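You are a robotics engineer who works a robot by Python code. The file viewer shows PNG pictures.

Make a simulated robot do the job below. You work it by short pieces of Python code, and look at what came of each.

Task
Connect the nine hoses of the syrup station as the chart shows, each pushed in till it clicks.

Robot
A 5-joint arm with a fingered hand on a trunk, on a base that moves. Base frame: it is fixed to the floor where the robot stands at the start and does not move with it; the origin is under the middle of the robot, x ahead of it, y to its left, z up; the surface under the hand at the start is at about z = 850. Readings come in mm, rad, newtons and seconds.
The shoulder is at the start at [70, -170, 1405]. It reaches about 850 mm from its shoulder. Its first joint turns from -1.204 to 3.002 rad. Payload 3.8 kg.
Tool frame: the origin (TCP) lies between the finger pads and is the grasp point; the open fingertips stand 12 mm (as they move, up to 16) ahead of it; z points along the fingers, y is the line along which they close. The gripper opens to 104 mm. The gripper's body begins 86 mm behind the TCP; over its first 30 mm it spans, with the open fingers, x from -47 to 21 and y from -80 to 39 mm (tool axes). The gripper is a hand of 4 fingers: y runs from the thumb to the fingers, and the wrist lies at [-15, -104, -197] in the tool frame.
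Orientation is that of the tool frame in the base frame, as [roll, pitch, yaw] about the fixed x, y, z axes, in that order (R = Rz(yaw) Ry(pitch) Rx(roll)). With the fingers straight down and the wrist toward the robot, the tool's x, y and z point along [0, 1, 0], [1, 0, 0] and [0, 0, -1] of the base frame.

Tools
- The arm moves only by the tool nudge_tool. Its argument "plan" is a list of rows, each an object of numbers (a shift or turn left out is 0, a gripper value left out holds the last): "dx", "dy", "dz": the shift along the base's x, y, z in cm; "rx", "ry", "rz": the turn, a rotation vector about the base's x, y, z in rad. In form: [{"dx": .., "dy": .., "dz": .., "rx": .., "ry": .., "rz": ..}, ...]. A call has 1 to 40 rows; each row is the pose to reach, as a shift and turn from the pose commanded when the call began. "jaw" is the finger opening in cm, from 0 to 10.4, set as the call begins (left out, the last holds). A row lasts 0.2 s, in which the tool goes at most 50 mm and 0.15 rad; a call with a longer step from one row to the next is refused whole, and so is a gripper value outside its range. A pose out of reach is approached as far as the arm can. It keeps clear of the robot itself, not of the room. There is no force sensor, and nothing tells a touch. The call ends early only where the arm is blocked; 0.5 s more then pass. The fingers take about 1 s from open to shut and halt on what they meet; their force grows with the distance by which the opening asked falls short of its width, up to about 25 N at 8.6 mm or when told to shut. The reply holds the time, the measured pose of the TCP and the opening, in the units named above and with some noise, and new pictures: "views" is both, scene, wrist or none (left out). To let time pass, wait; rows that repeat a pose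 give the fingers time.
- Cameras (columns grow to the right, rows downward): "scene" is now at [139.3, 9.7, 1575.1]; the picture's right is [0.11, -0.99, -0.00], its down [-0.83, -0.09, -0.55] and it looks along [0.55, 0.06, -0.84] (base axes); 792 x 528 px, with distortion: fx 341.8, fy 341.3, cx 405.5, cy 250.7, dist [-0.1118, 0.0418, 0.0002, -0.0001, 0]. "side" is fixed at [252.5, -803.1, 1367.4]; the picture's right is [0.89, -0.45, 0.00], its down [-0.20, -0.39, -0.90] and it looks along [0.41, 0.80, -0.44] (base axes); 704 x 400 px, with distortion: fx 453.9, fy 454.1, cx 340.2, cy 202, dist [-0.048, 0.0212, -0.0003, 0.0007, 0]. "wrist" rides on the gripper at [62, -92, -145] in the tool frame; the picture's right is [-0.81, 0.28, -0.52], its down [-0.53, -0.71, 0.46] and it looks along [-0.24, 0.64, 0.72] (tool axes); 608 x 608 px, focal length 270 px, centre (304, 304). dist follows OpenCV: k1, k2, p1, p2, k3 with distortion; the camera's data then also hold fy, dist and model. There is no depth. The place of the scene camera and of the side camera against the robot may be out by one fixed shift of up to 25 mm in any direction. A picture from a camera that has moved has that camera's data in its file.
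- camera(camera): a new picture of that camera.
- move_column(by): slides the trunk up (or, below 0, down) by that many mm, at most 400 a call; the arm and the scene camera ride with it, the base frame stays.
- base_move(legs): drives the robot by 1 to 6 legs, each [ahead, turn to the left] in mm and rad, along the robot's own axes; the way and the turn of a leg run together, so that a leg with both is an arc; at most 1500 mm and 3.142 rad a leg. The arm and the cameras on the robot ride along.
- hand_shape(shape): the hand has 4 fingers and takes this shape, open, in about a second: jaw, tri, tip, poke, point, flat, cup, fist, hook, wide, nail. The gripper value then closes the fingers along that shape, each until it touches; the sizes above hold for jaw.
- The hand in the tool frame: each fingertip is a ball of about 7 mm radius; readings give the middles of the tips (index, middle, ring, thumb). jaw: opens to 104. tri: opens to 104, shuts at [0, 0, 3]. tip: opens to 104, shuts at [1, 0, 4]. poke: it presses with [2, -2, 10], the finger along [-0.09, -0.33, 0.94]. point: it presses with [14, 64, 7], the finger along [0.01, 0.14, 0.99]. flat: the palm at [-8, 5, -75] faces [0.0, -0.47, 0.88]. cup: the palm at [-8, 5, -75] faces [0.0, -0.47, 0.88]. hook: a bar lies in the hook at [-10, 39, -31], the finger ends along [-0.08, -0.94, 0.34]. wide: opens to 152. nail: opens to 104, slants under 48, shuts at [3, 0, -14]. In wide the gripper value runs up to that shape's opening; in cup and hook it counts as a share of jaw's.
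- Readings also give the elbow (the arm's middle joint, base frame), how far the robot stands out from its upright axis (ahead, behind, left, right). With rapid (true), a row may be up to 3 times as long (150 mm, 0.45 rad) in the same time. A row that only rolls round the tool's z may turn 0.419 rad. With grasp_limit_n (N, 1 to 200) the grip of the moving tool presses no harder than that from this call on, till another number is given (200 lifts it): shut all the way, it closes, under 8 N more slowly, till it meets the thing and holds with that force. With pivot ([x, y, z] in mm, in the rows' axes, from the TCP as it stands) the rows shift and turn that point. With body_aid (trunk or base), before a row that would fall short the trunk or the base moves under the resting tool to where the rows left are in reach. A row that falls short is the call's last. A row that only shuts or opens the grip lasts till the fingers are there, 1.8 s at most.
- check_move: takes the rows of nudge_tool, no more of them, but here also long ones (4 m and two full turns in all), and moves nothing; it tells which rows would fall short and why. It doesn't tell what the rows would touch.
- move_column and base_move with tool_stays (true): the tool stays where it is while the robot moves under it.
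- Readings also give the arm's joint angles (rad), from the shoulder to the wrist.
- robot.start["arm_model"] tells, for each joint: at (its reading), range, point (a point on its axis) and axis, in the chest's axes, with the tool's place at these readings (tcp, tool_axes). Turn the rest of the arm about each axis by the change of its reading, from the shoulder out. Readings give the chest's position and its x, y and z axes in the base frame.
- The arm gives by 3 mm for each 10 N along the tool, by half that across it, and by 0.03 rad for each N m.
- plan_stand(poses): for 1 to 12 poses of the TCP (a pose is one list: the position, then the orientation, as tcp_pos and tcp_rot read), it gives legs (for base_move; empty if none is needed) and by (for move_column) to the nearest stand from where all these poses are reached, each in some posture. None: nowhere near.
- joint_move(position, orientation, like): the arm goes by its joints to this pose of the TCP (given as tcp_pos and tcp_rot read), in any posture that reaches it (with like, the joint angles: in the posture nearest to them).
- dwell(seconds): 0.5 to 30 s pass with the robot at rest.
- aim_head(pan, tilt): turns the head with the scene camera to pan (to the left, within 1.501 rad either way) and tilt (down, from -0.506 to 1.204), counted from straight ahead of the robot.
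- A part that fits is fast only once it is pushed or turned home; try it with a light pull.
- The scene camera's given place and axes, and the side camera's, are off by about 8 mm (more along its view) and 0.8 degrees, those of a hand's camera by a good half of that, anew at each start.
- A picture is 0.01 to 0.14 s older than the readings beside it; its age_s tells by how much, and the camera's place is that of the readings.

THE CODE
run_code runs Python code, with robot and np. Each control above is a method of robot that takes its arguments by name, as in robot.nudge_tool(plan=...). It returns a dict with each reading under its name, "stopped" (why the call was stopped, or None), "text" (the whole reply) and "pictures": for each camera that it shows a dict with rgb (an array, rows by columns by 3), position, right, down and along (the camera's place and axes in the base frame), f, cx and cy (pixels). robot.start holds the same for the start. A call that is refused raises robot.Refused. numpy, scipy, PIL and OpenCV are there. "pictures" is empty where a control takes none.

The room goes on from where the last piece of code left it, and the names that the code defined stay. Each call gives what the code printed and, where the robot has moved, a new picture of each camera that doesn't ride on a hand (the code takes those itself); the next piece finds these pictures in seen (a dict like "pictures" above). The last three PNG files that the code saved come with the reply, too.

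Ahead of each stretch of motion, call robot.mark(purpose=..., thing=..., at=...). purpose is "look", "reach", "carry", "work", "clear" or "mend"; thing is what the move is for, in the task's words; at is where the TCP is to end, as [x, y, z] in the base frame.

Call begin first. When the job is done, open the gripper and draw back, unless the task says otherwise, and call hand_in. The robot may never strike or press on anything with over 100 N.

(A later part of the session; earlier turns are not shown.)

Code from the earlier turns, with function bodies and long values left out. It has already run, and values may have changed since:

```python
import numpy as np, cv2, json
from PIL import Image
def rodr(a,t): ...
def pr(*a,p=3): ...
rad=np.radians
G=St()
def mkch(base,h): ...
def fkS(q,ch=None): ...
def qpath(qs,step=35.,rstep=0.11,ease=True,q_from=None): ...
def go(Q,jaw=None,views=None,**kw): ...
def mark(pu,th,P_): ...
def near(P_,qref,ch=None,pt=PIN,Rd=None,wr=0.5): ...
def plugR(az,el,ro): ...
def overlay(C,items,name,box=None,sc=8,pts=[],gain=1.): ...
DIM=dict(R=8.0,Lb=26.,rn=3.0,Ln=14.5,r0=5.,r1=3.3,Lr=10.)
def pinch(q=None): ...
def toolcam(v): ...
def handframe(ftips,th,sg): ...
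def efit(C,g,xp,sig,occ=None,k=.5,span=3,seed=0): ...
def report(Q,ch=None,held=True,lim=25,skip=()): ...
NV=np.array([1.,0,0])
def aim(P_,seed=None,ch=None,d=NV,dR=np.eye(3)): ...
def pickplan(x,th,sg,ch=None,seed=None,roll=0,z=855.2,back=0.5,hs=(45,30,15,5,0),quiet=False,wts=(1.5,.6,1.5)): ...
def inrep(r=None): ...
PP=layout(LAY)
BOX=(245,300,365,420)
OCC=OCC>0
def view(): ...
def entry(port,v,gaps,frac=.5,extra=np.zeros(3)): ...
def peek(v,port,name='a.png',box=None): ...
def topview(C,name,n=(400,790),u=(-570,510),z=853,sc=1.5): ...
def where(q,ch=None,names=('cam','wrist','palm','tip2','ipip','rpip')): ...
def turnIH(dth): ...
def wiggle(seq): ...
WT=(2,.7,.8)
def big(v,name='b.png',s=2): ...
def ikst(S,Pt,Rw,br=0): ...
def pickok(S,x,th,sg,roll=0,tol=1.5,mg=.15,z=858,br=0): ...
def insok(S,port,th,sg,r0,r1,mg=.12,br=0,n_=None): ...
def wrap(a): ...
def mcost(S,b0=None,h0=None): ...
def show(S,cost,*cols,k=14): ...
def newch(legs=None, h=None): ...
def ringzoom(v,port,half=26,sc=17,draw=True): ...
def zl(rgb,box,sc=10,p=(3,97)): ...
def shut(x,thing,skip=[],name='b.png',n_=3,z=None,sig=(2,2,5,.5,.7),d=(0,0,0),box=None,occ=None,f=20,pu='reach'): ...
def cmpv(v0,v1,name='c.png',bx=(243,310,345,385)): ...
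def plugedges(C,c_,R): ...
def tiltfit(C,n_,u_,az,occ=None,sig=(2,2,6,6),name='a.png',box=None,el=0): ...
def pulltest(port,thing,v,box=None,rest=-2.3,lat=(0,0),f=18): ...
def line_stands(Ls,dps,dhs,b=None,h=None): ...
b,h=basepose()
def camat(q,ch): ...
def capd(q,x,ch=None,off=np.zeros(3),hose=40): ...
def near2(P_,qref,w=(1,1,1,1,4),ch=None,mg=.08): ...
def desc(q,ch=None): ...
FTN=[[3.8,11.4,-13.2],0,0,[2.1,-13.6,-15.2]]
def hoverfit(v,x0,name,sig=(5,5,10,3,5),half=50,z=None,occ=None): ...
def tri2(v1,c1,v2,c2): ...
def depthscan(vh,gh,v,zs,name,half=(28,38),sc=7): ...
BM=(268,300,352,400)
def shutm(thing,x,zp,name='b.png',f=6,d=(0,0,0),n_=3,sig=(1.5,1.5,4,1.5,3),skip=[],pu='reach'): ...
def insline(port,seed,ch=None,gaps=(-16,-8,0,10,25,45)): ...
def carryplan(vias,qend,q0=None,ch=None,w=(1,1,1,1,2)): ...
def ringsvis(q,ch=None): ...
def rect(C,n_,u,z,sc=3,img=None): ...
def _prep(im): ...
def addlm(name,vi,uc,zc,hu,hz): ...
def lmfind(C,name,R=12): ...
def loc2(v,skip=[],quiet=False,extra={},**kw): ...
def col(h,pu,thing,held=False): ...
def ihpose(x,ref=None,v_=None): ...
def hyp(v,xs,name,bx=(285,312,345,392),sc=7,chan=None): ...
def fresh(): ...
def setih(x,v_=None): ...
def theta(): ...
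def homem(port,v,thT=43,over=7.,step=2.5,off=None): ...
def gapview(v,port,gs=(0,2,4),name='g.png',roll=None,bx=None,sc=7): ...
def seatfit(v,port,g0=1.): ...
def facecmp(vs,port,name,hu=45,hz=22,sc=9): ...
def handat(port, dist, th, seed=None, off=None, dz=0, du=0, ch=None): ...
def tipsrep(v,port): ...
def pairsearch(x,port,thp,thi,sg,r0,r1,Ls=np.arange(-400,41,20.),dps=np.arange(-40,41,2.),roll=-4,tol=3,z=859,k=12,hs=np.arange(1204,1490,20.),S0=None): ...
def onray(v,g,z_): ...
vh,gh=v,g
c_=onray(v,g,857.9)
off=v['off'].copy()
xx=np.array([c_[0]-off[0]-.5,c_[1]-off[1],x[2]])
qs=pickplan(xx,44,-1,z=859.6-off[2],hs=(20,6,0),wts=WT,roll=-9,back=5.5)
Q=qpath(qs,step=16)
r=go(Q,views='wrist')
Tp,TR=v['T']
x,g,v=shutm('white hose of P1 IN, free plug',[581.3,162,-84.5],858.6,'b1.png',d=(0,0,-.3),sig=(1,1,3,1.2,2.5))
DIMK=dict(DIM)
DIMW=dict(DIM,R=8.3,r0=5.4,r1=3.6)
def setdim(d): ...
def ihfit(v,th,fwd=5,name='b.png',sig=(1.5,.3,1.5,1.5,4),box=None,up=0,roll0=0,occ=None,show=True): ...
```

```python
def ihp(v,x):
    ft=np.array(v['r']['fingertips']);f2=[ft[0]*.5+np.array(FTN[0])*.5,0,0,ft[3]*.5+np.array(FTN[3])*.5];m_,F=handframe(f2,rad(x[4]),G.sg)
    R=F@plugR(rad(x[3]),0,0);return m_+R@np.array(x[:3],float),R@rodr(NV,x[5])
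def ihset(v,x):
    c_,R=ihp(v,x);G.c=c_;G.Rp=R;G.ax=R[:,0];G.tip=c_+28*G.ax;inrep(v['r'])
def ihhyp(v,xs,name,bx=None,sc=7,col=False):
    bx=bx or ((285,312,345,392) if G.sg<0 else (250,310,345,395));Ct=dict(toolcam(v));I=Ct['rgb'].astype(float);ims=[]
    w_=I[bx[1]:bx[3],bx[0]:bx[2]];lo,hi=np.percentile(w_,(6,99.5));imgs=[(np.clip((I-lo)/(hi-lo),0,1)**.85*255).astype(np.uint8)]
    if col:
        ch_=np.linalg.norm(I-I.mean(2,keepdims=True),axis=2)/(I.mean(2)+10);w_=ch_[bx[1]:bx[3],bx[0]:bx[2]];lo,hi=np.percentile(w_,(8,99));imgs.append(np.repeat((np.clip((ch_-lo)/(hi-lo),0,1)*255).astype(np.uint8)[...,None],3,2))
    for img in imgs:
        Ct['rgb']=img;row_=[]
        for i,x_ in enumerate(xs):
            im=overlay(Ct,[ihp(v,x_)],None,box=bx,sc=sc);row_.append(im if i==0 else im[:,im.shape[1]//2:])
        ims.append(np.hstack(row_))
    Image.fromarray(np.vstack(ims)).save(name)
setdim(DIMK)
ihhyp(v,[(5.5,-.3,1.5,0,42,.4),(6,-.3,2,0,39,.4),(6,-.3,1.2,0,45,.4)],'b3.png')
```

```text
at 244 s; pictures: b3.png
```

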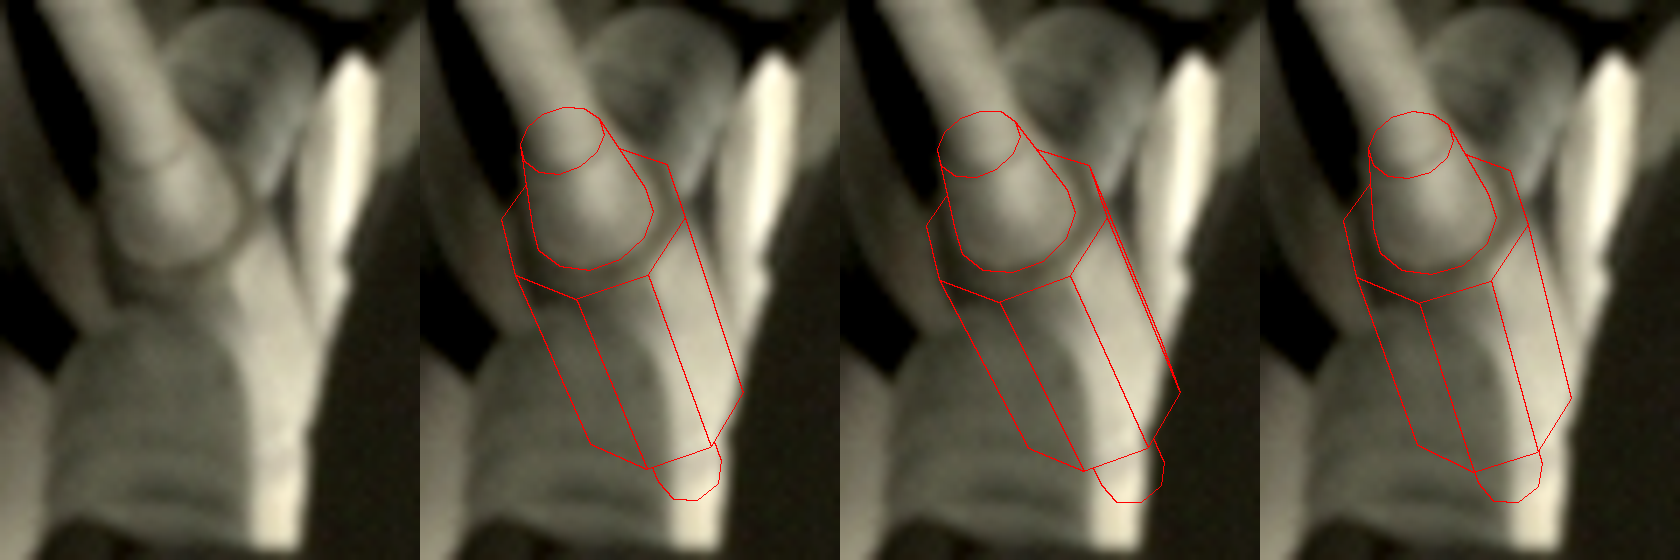

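```python
q1=near(pinch(G.q)+[0,0,1.6],G.q,wr=2)
r=go([G.q,q1],jaw=1.6,views='wrist');v=loc2(view(),quiet=True)
ihhyp(v,[(5.5,-.6,-1,0,43,.4),(5.5,-.6,0,0,43,.4),(5.5,-.6,1,0,43,.4)],'b4.png');Tp,TR=v['T'];print('tips',[(Tp+TR@np.array(r['fingertips'][i])).round(1) for i in (0,3)],r['fingertips'])
```

```text
t 245.0 stop None pinch [579.2 168.9 860.2] err [-3.9  3.5  0.5] [0.02 0.17 0.06] gap 16.8 dq [ 0.001  0.     0.012 -0.013 -0.005] base [ 12.1 177. ] 76.84 1374.4
tips [array([596.4, 169.8, 859.4]), array([565.7, 166.5, 861.3])] [[3.1, 15.2, -14.4], [-8.3, -3.9, -48.6], [-25.4, -7.5, -54.6], [2.6, -15.8, -14.7]]
at 245 s; pictures: scene, side, b4.png
```

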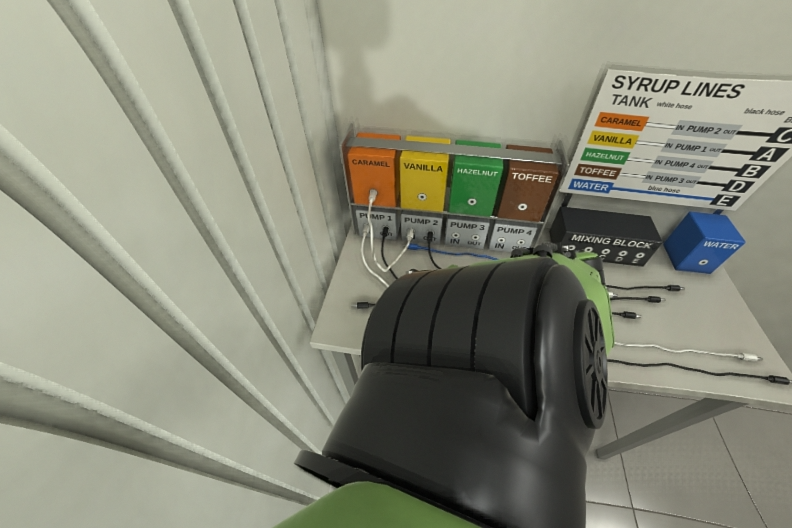

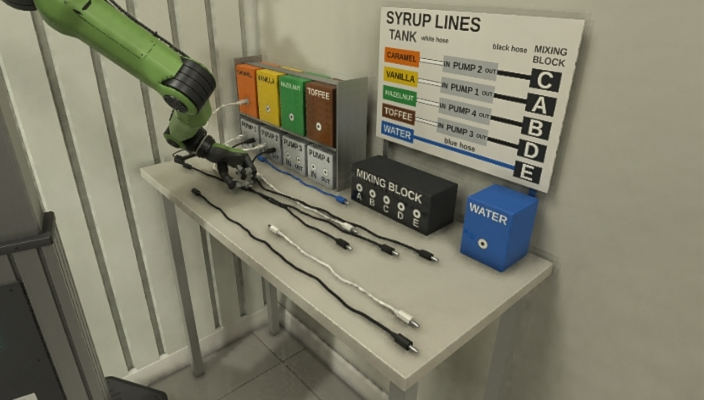

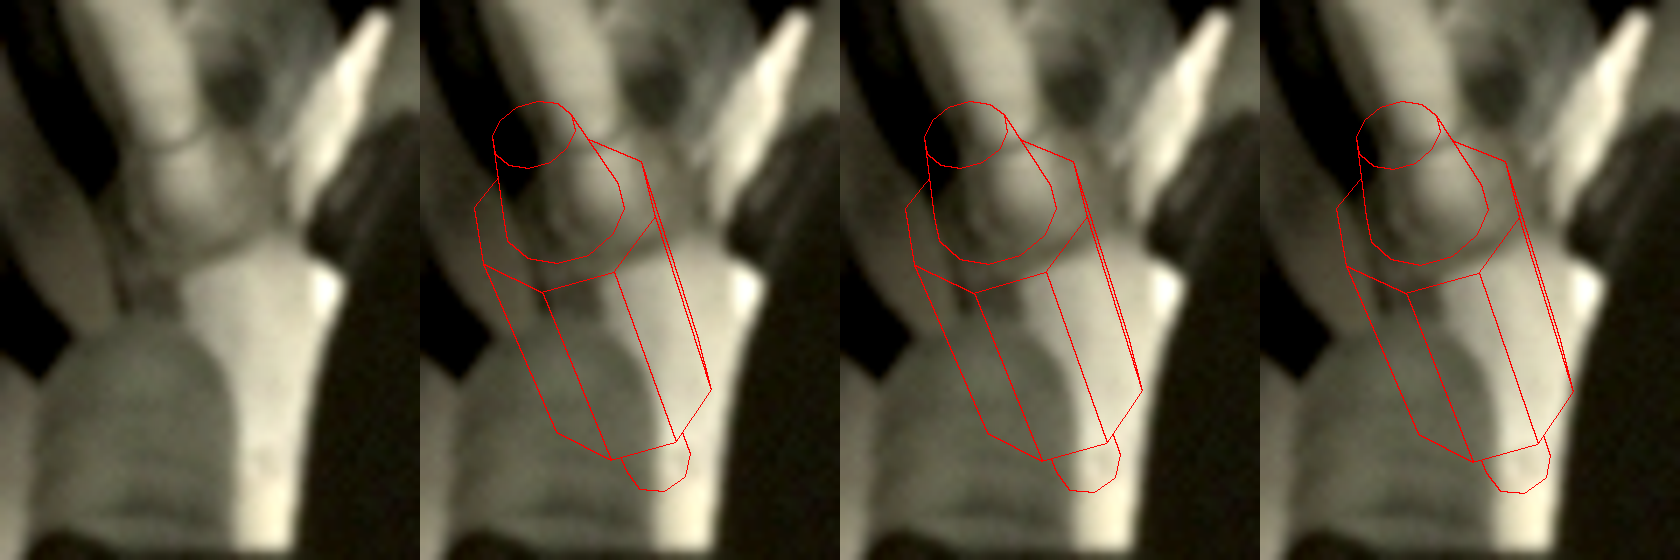

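```python
q1=near(pinch(G.q)+[0.3,0,3.7],G.q,wr=2)
r=go([q1],jaw=1.6);r=go([q1]*2,jaw=0,grasp_limit_n=6,views='wrist');v=loc2(view(),quiet=True)
ihhyp(v,[(5.5,-.3,-1,0,43,.4),(5.5,-.3,0,0,43,.4),(5.5,-.3,1,0,43,.4)],'b5.png');Tp,TR=v['T'];print('tips',[(Tp+TR@np.array(r['fingertips'][i])).round(1) for i in (0,3)],r['fingertips'])
```

```text
t 245.9 stop None pinch [579.2 168.  863.8] err [-4.2  2.6  0.4] [-0.02  0.33  0.49] gap 16.5 dq [-0.004  0.     0.017 -0.006 -0.004] base [ 12.1 177. ] 76.84 1374.4
t 247.2 stop None pinch [580.3 168.6 863.9] err [-3.1  3.2  0.5] [-0.01  0.25  0.58] gap 11.2 dq [-0.006  0.003  0.019 -0.008 -0.004] base [ 12.1 177. ] 76.84 1374.4
tips [array([594.3, 168.7, 862.2]), array([567.9, 167.4, 865.4])] [[3.6, 12.5, -13.3], [-7.7, -4.2, -53.9], [-24.7, -7.0, -61.5], [3.1, -14.0, -16.0]]
at 247 s; pictures: scene, side, b5.png
```

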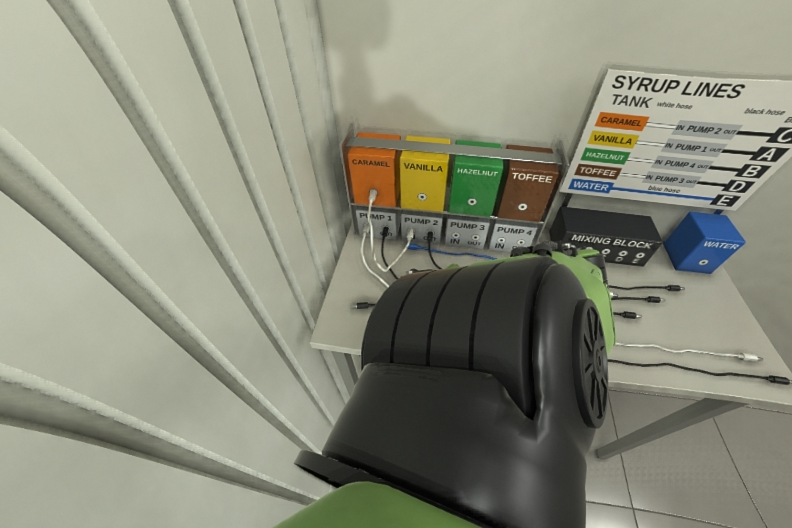

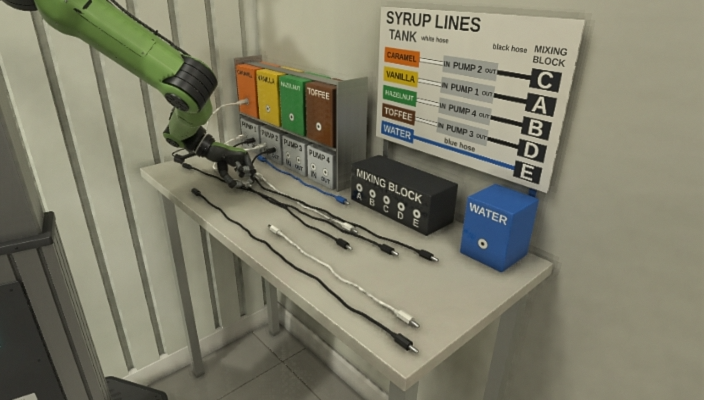

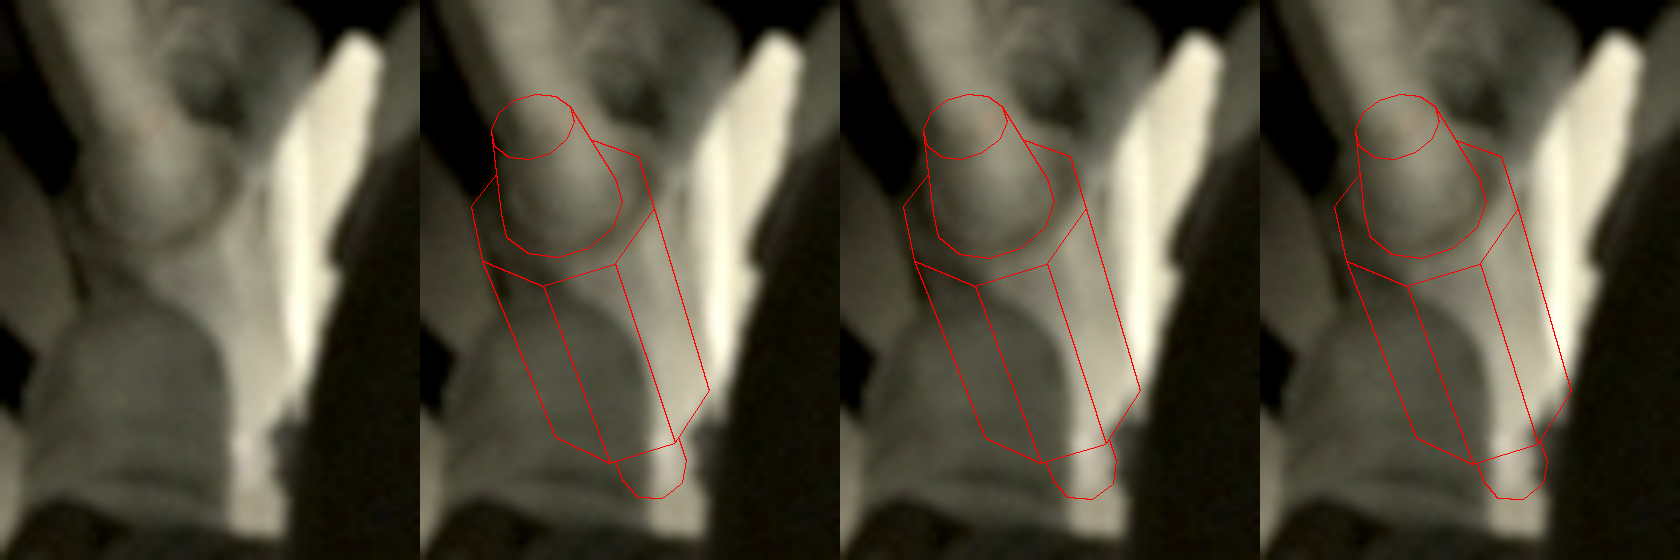

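```python
ihset(v,(5,-.3,.3,0,46,.4));G.ref=(v,G.c.copy(),G.Rp.copy())
chC=mkch(b,1486.4);OFFc=np.array([-2.5,2.2,1.2])
sv=(G.c,G.Rp,G.tip,G.ax);turnIH(-4)
qpre=aim(PP['van']-[12,0,0]-OFFc,np.array([-0.85,1.3,1.48,-0.4,0.5]),chC)[0];q45=aim(PP['van']-[48,6,0]-OFFc,qpre,chC)[0];G.c,G.Rp,G.tip,G.ax=sv
ql=near2(pinch(G.q)+[2,4,14],G.q)
way=carryplan([(615,220,1003)],q45,q0=ql,ch=chC);print(desc(q45,chC));print(desc(qpre,chC))
Q=qpath(way+[q45,qpre],step=30,rstep=.12,q_from=ql);print(len(Q));report(Q,ch=chC,lim=30);ringsvis(qpre,chC)
mark('carry','white hose of P1 IN to VANILLA',fkS(Q[-1],chC)[0]);r=go(qpath([ql],step=8),grasp_limit_n=12)
col(1486.4,'carry','white hose of P1 IN to VANILLA',held=True);mark('carry','white hose of P1 IN to VANILLA',fkS(Q[-1])[0])
r=go(Q,views='wrist');v=loc2(view());big(v,'b6.png')
ihhyp(v,[(5,-.3,.3,0,46,.4),(5,-.3,.3,0,42,.4),(5,-.3,.3,0,38,.4)],'b7.png',col=True)
```

```text
plug centre vs tips (fwd,left,up) [ 5.3 -0.3  0.3] yaw 1.4 theta 45.8 tip dist 26.6
q [-0.82  1.09  1.8  -1.2   0.96] pinch [ 615.  220. 1003.] az -47 el 0 roll 11 cam [ 454.  260. 1074.] wrist [ 481.  253. 1162.] elbow [ 464.   46. 1357.]
q [-0.99  1.41  1.61 -0.49  0.64] pinch [ 670.  285. 1014.] az -1 el -3 roll 23 cam [ 535.  215. 1111.] wrist [ 565.  247. 1192.] elbow [ 512.  101. 1432.]
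q [-0.88  1.33  1.45 -0.32  0.56] pinch [ 706.  291. 1014.] az -1 el -3 roll 18 cam [ 571.  213. 1105.] wrist [ 601.  237. 1188.] elbow [ 504.   89. 1411.]
16
clear rack/ntip:9@15 rack/rpip:26@15 rack/rdip:27@15 | margin 0.17
{'1in': ([306.0, 248.0], 0.0), '1out': ([281.0, 273.0], 0.0), 'car': ([395.0, 279.0], 1.0), '2in': ([239.0, 314.0], 0.0), '2out': ([199.0, 353.0], 0.0), 'van': ([328.0, 384.0], 1.0), '3in': ([131.0, 420.0], 0.0), '3out': ([61.0, 488.0], 0.0)}
t 248.1 stop None pinch [582.3 173.  877.4] err [-3.2  3.6  0.1] [0.07 0.04 0.14] gap 10.8 dq [-0.002  0.     0.013 -0.009  0.001] base [ 12.1 177. ] 76.84 1374.4
restand clear {'table': (19, 'itip')} end [ 12.09 176.98] 76.8
t 249.7 stop None pinch [582.5 172.2 990.2] err [ -3.1   2.9 112.9] [0.16 0.21 0.09] gap 10.2 dq [ 0.002 -0.002  0.008 -0.006 -0.001] base [ 12.1 177. ] 76.84 1374.4
raw h 1487.9
t 253.5 stop None pinch [ 704.1  293.1 1016. ] err [-2.2  2.5  2.2] [-0.16  0.2   0.26] gap 10.1 dq [-0.008  0.012  0.01  -0.003  0.01 ] base [ 12.1 177. ] 76.84 1486.4
marks 3in 3out p2a p2b p2m p3a p3b p3m p3i p3o maxres 0.28 d [ 0.6 -0.2 -0.7 -0.3 -0.  -0.1] pinch [ 704.   294.  1015.2] off [-2.3  3.5  1.5]
at 253 s; pictures: scene, side, b6.png, b7.png
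```

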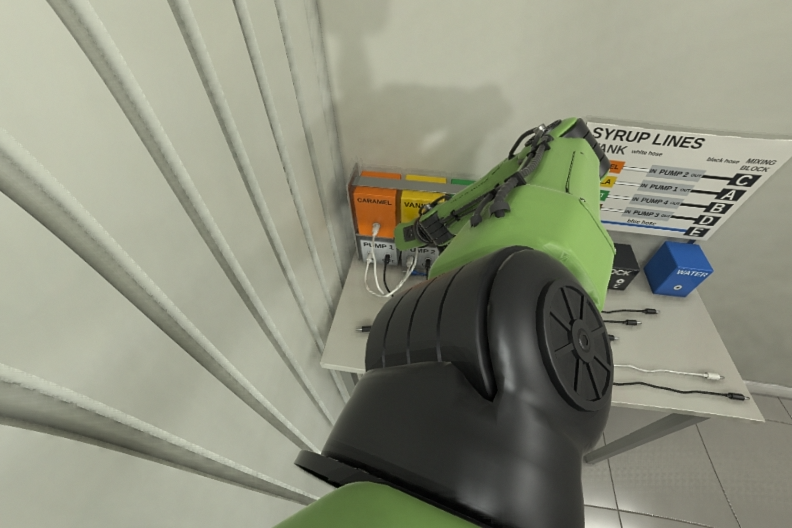

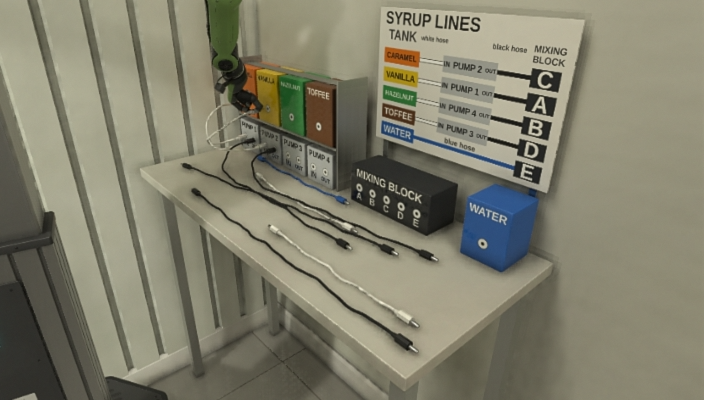

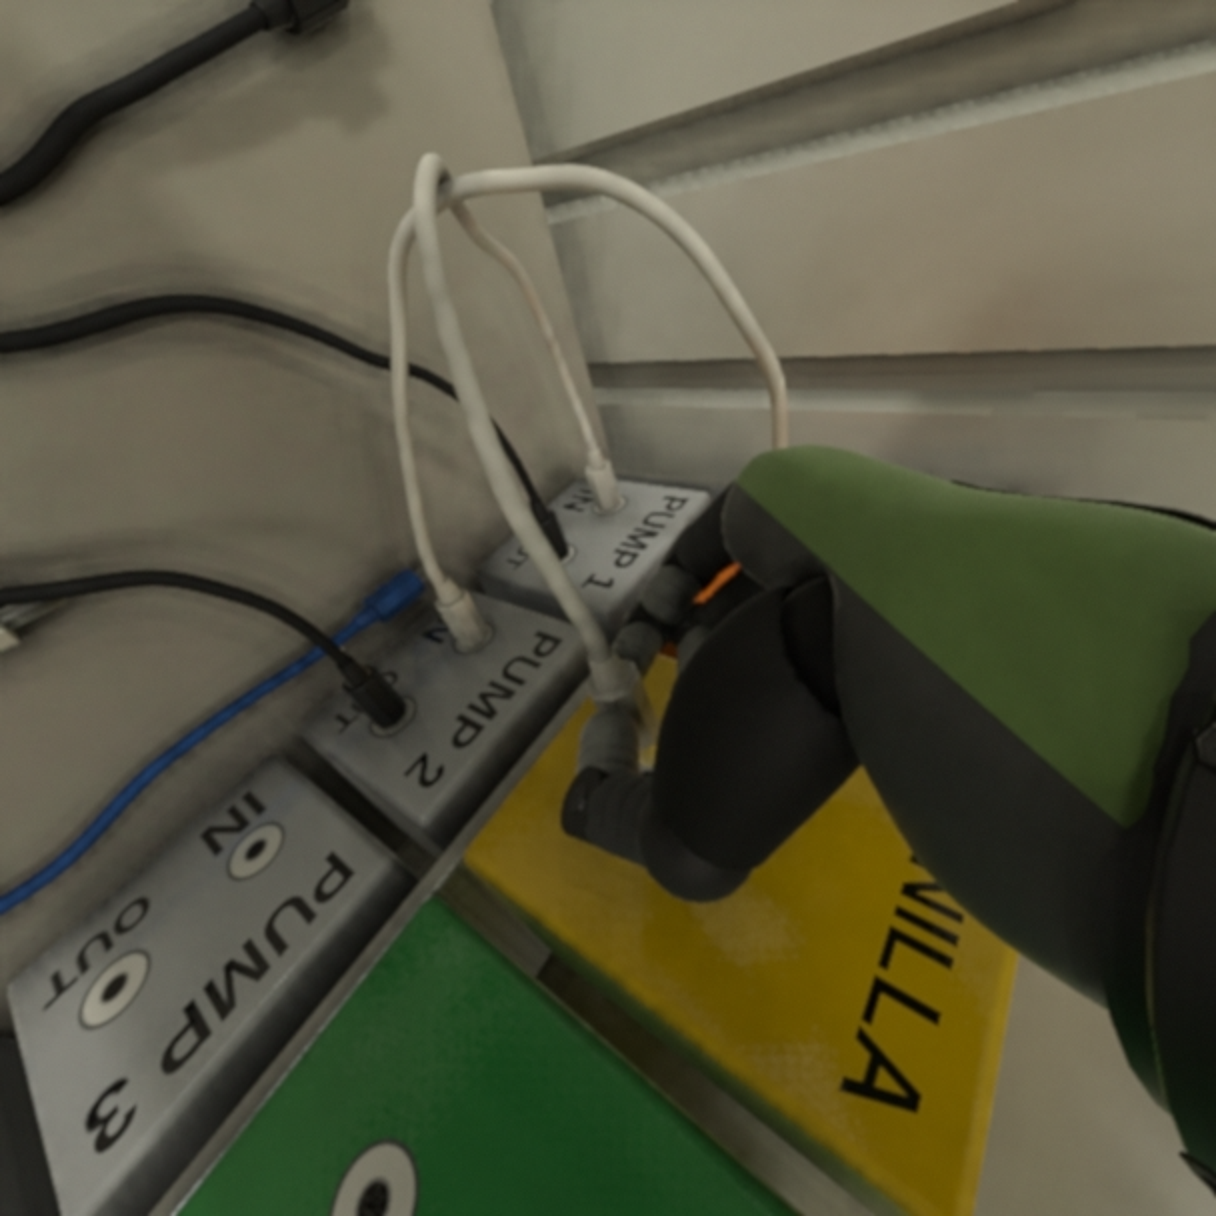

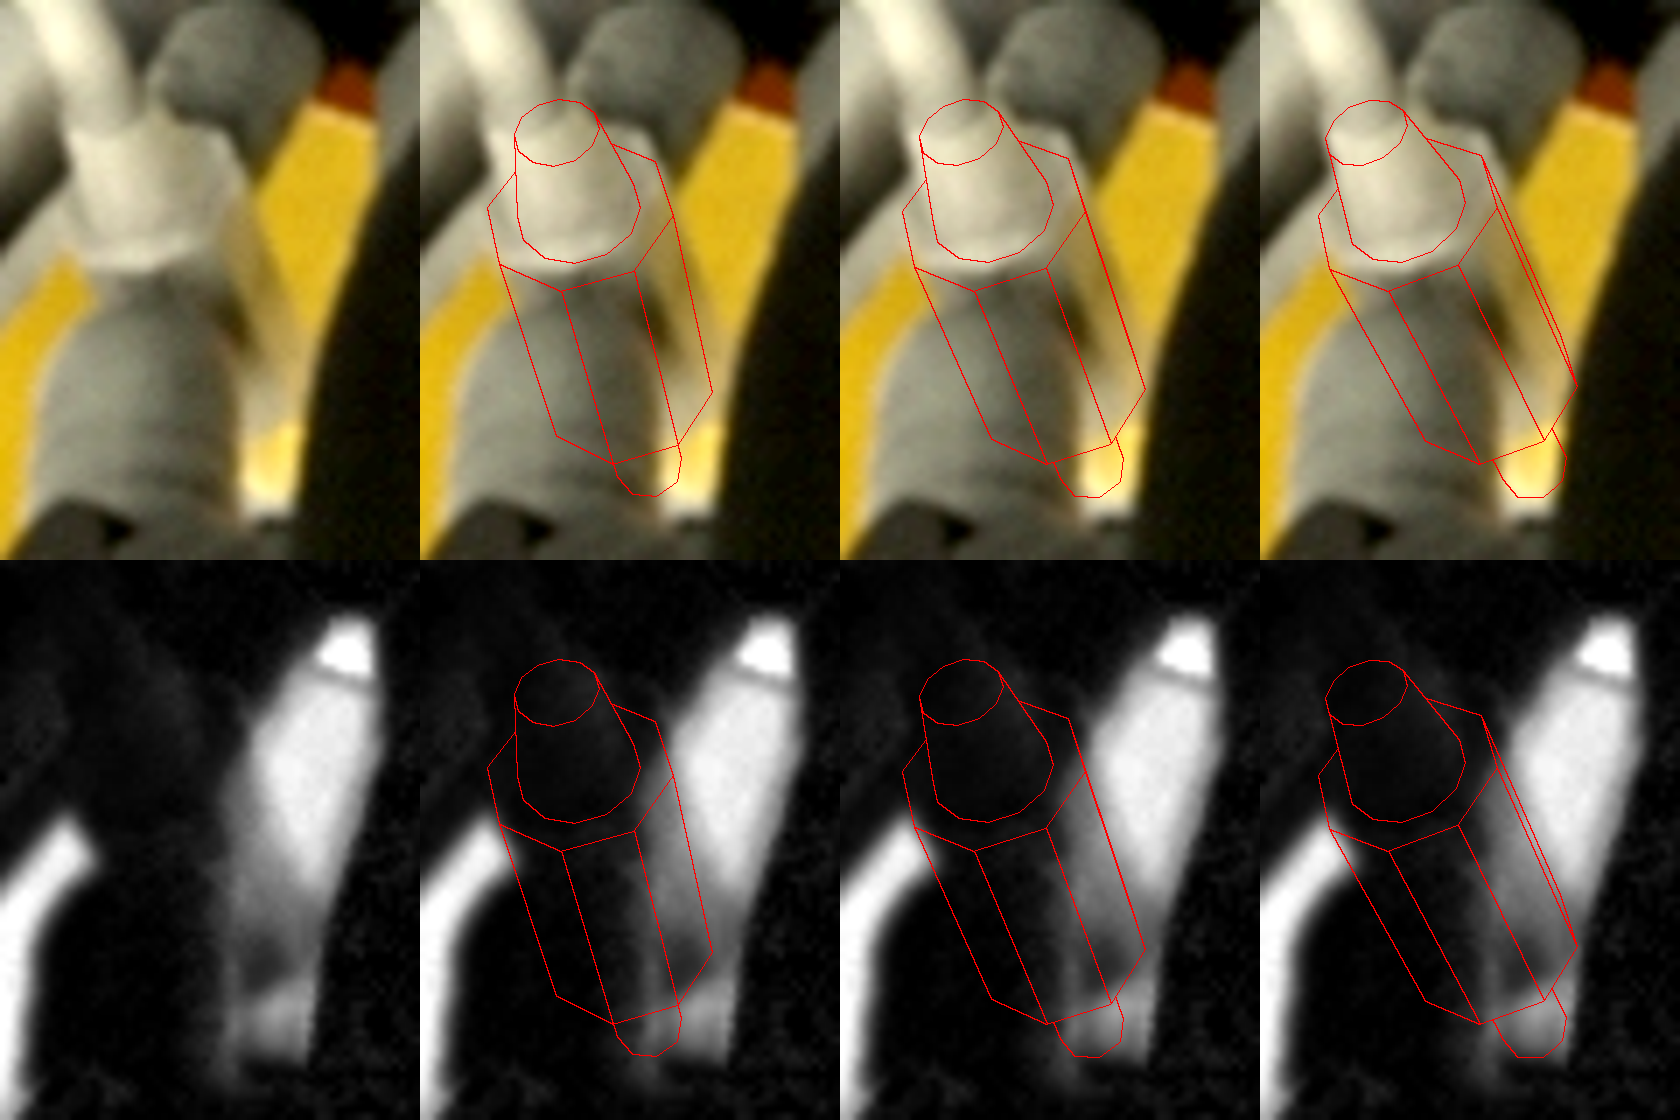

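```python
setdim(DIMW);ihhyp(v,[(3.7,-.3,.3,0,40,.62),(3.7,-.3,.3,0,38.5,.62),(3.7,-.3,.3,0,37,.62)],'b8.png',col=True);ihfit(v,38.5,3.7,None,sig=(.6,.3,.6,1.5,2),up=.3,roll0=.62,show=False)
```

```text
ih fit [-1.   0.3  0.6  0.4 -0.2  0.3] 130
plug centre vs tips (fwd,left,up) [2.5 0.1 1. ] yaw 1.0 theta 38.7 tip dist 25.8
at 253 s; pictures: b8.png
```

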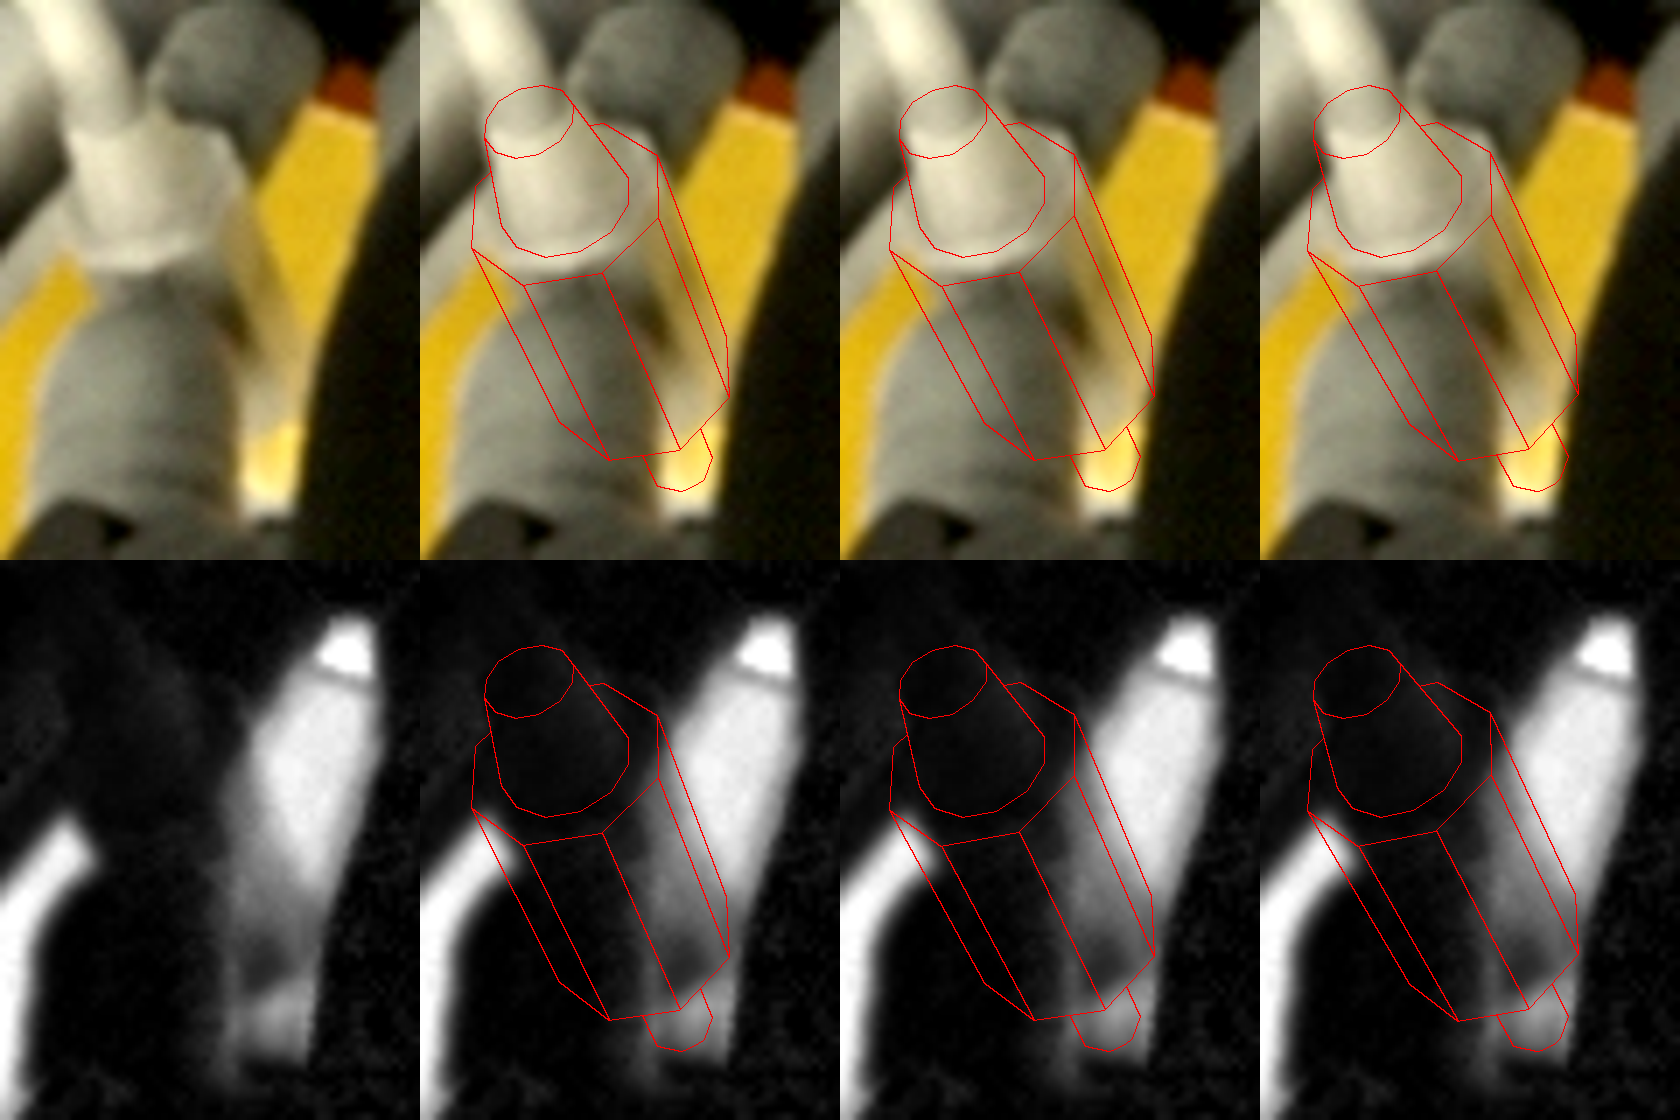

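```python
setdim(dict(DIMK,R=8.0,r0=5.2,r1=3.45));DIMW=dict(DIM)
ihset(v,(2.9,-.1,.9,.4,38.6,.4));peek(v,'van',None,BM)
Q=entry('van',v,[8,5,2.5,.5,-1.2,-3],frac=.3);report(Q[-1:],lim=12)
mark('work','white hose of P1 IN into VANILLA',fkS(Q[-1])[0]);v0=v;r=go(Q,views='wrist');v=loc2(view());peek(v,'van','b9.png',BM);cmpv(v0,v,'c1.png',BM);tipsrep(v,'van')
```

```text
plug centre vs tips (fwd,left,up) [2.7 0.1 1.1] yaw 1.0 theta 38.6 tip dist 25.8
tip-port (if unmoved in hand) [-13.5   2.9   1.9] axis [2.8 2.3]
clear rack/ntip:-6@0 rack/rpip:9@0 rack/rdip:10@0 | margin 0.33
t 254.9 stop None pinch [ 718.2  291.9 1012.5] err [-4.6  3.8  0.3] [-0.22  0.46  0.37] gap 10.2 dq [-0.014  0.016  0.014 -0.003  0.016] base [ 12.1 177. ] 76.84 1486.4
marks 3in p1a p1b p2a p2b p2m p3a p3m p3i maxres 0.13 d [ 1.6 -1.   0.6 -0.4 -0.7 -0.8] pinch [ 719.6  292.3 1012.3] off [-3.2  4.1  0.2]
tip-port (if unmoved in hand) [ 2.1  0.7 -1.4] axis [2.1 1.5]
tips-port [-28.6  11.2  -7.8] [-28.8 -12.7   1.2] ix [  3.4  11.5 -12.7] th [  2.7 -14.  -14.9] give [-4.   4.2  0.4]
at 255 s; pictures: scene, side, b9.png, c1.png
```

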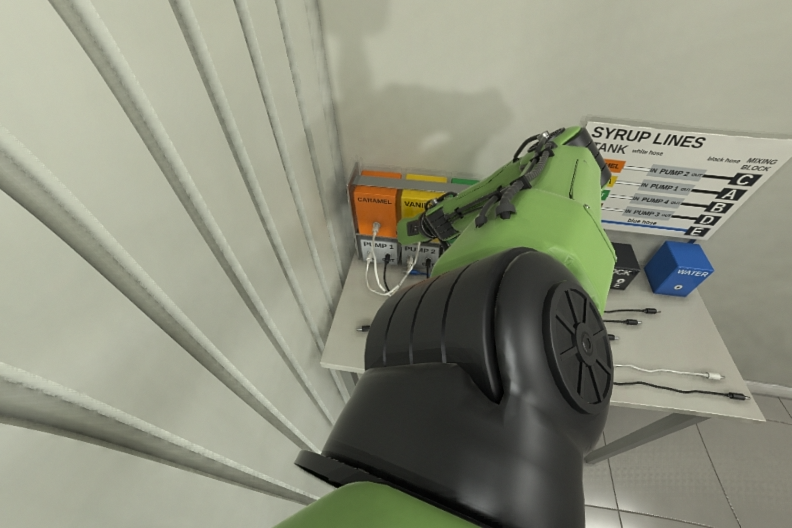

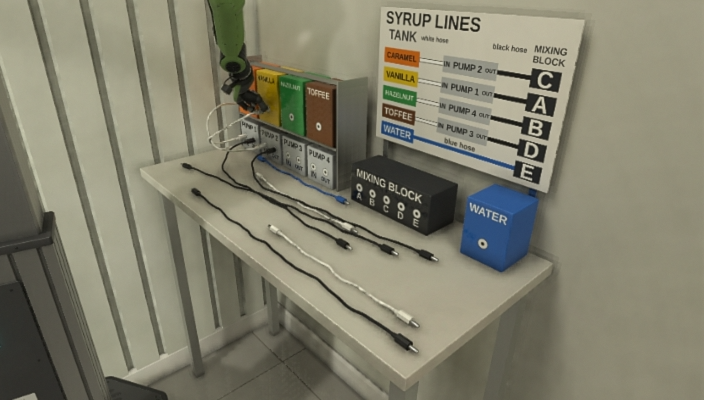

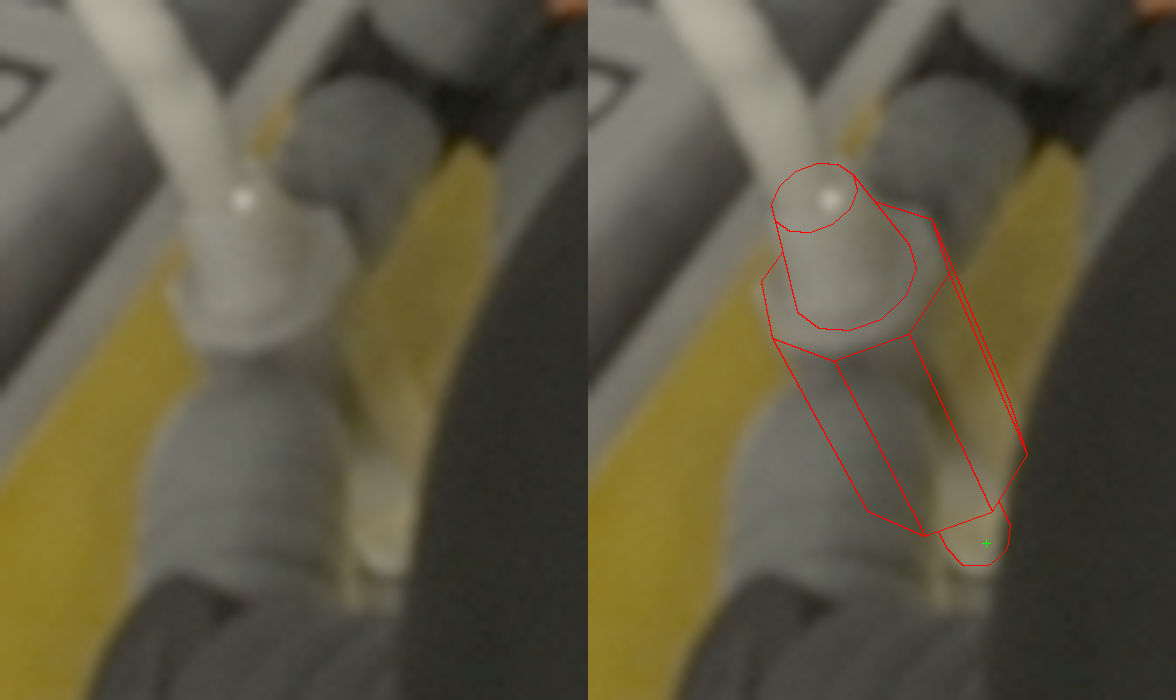

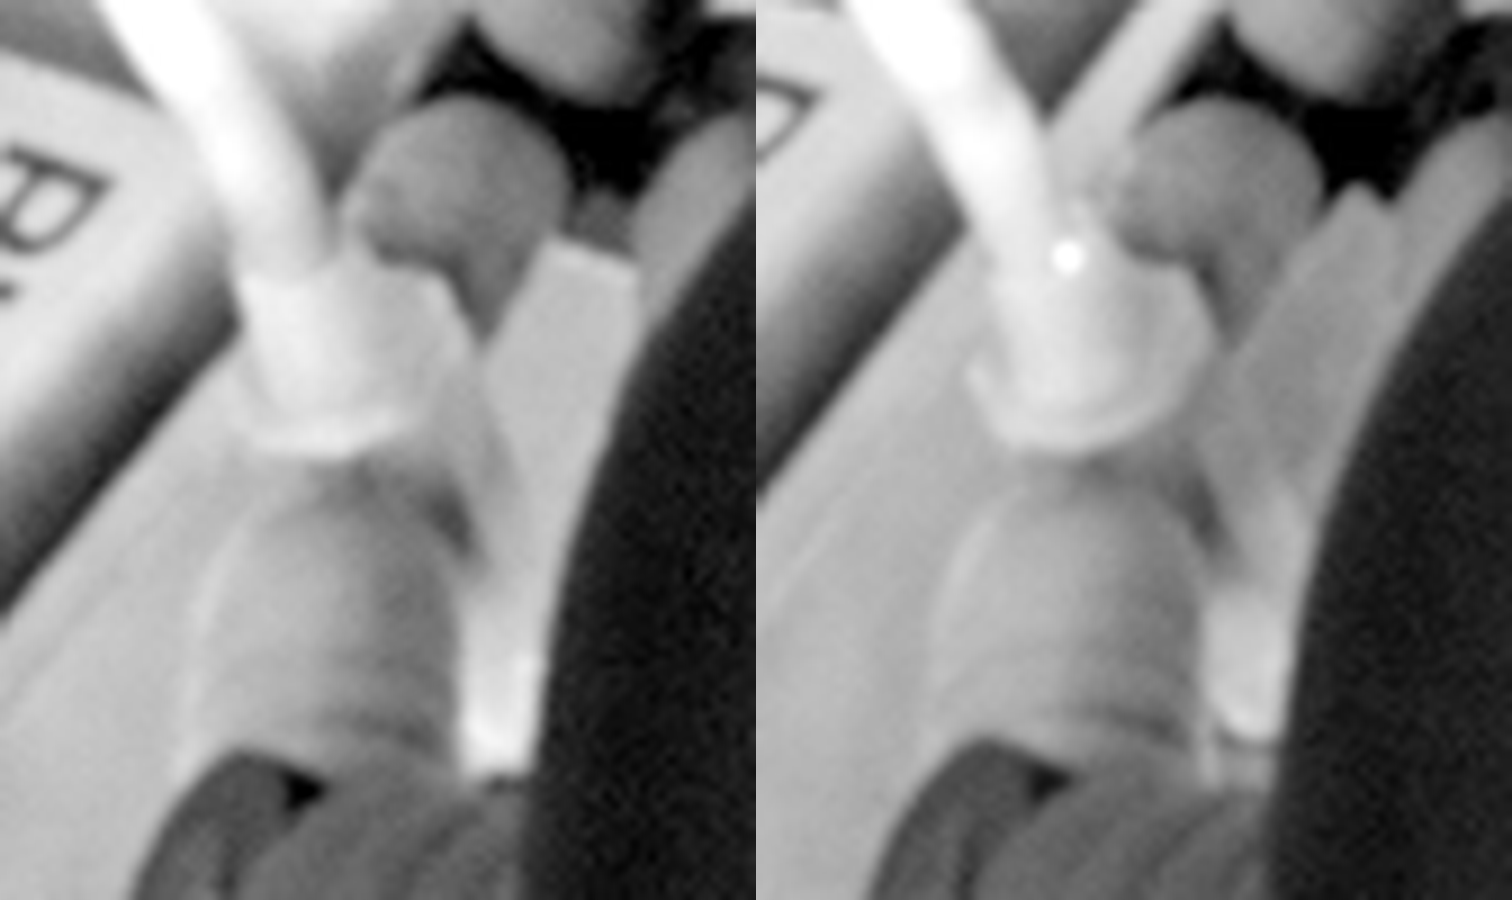

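```python
OFFp=np.array([-2.8,3.7,.6])
Q=homem('van',v,52,over=.8,off=OFFp+[0,0,-.4]);print(Q.round(2)[[0,-1]])
v0=v;r=go(Q,views='wrist');v=loc2(view());tipsrep(v,'van');gapview(v,'van',gs=(0,2,4),name='c2.png',bx=(278,305,340,395))
```

```text
theta 51.95126829807226 travel [10.6  1.   2.8] axis from [ -2.8 -10.7] roll 23.756676514787614
[[-0.8   1.27  1.38 -0.29  0.45]
 [-0.72  1.2   1.39 -0.41  0.23]]
t 256.2 stop None pinch [ 726.1  292.  1014.4] err [-7.4  3.2  0. ] [-0.13  0.46  0.48] gap 10.5 dq [-0.018  0.014  0.021 -0.009  0.016] base [ 12.1 177. ] 76.84 1486.4
marks 3in p1a p1b p1m p2a p2b p2m p3a p3m p3i maxres 0.16 d [ 1.  -0.6  0.4 -1.6 -0.6 -0.4] pinch [ 727.5  292.5 1014.5] off [-5.9  3.7  0.2]
tips-port [-20.5  10.8  -7.1] [-21.6 -12.1   4. ] ix [  3.4  11.5 -12.7] th [  3.9 -13.9 -14.7] give [-6.1  3.4  0.3]
at 256 s; pictures: scene, side, c2.png
```

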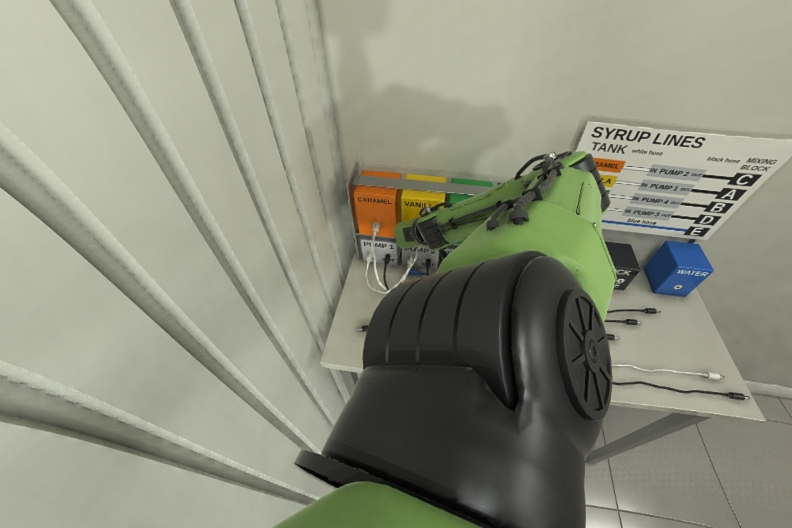

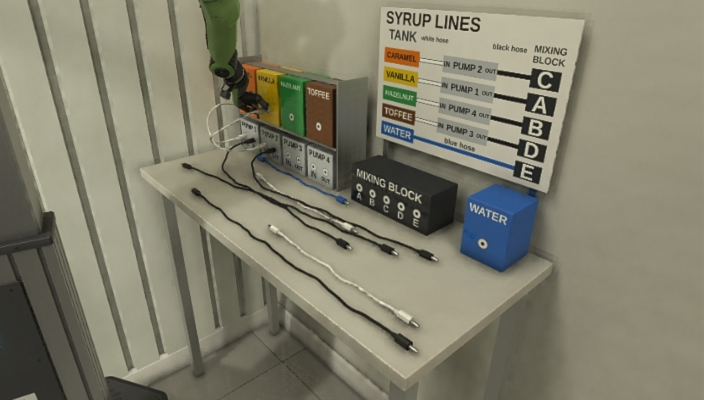

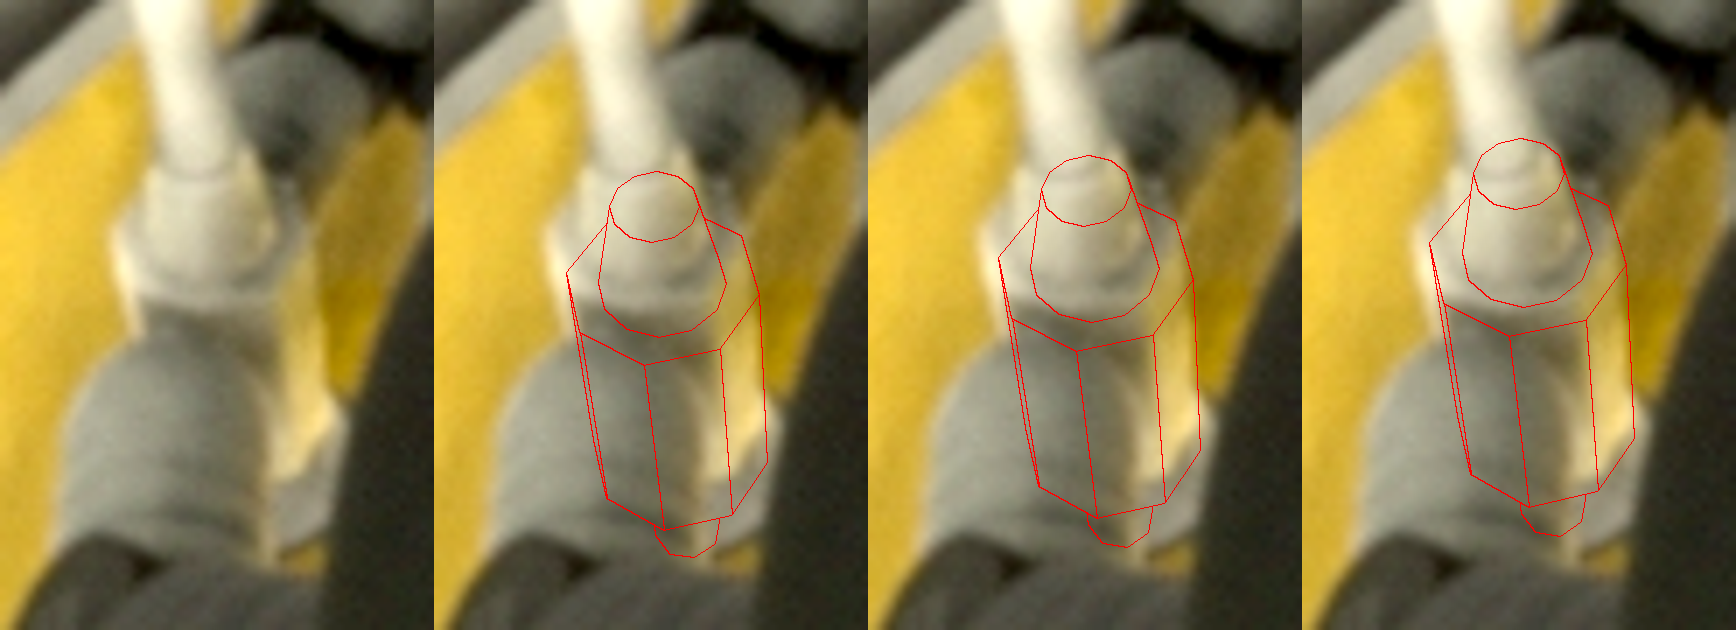

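```python
Q=[];q=G.q
for d_,dz_,du_ in ((16,-.9,-.6),(13.5,-.9,-.7),(11,-1.1,-.9),(8.5,-1.3,-1.1),(6.3,-1.5,-1.3)): q=handat('van',d_,52,q,dz=dz_,du=du_);Q.append(q)
print(pinch(Q[0])-pinch(G.q))
v0=v;r=go(Q,grasp_limit_n=23,views='wrist');v=loc2(view());tipsrep(v,'van');gapview(v,'van',name='c3.png',bx=(278,300,340,390));facecmp([v0,v],'van','c4.png')
```

```text
[ 1.86 -0.41 -0.5 ]
t 257.5 stop None pinch [ 734.4  292.8 1013.9] err [-10.6   5.1   0.7] [-0.14  0.27  0.57] gap 11.1 dq [-0.018  0.012  0.032 -0.015  0.012] base [ 12.1 177. ] 76.84 1486.4
marks 3in p1a p1m p2a p2b p2m p3a p3m p3i maxres 0.19 d [ 1.7 -1.   0.4 -0.4 -0.6 -1.4] pinch [ 735.   293.2 1014.3] off [-10.    5.4   1.1]
tips-port [-13.2  12.4  -5.5] [-16.2 -11.9   4. ] ix [  2.2  11.7 -13.9] th [  5.  -14.3 -16.6] give [-10.2   5.6   0.7]
at 257 s; pictures: scene, side, c3.png, c4.png
```

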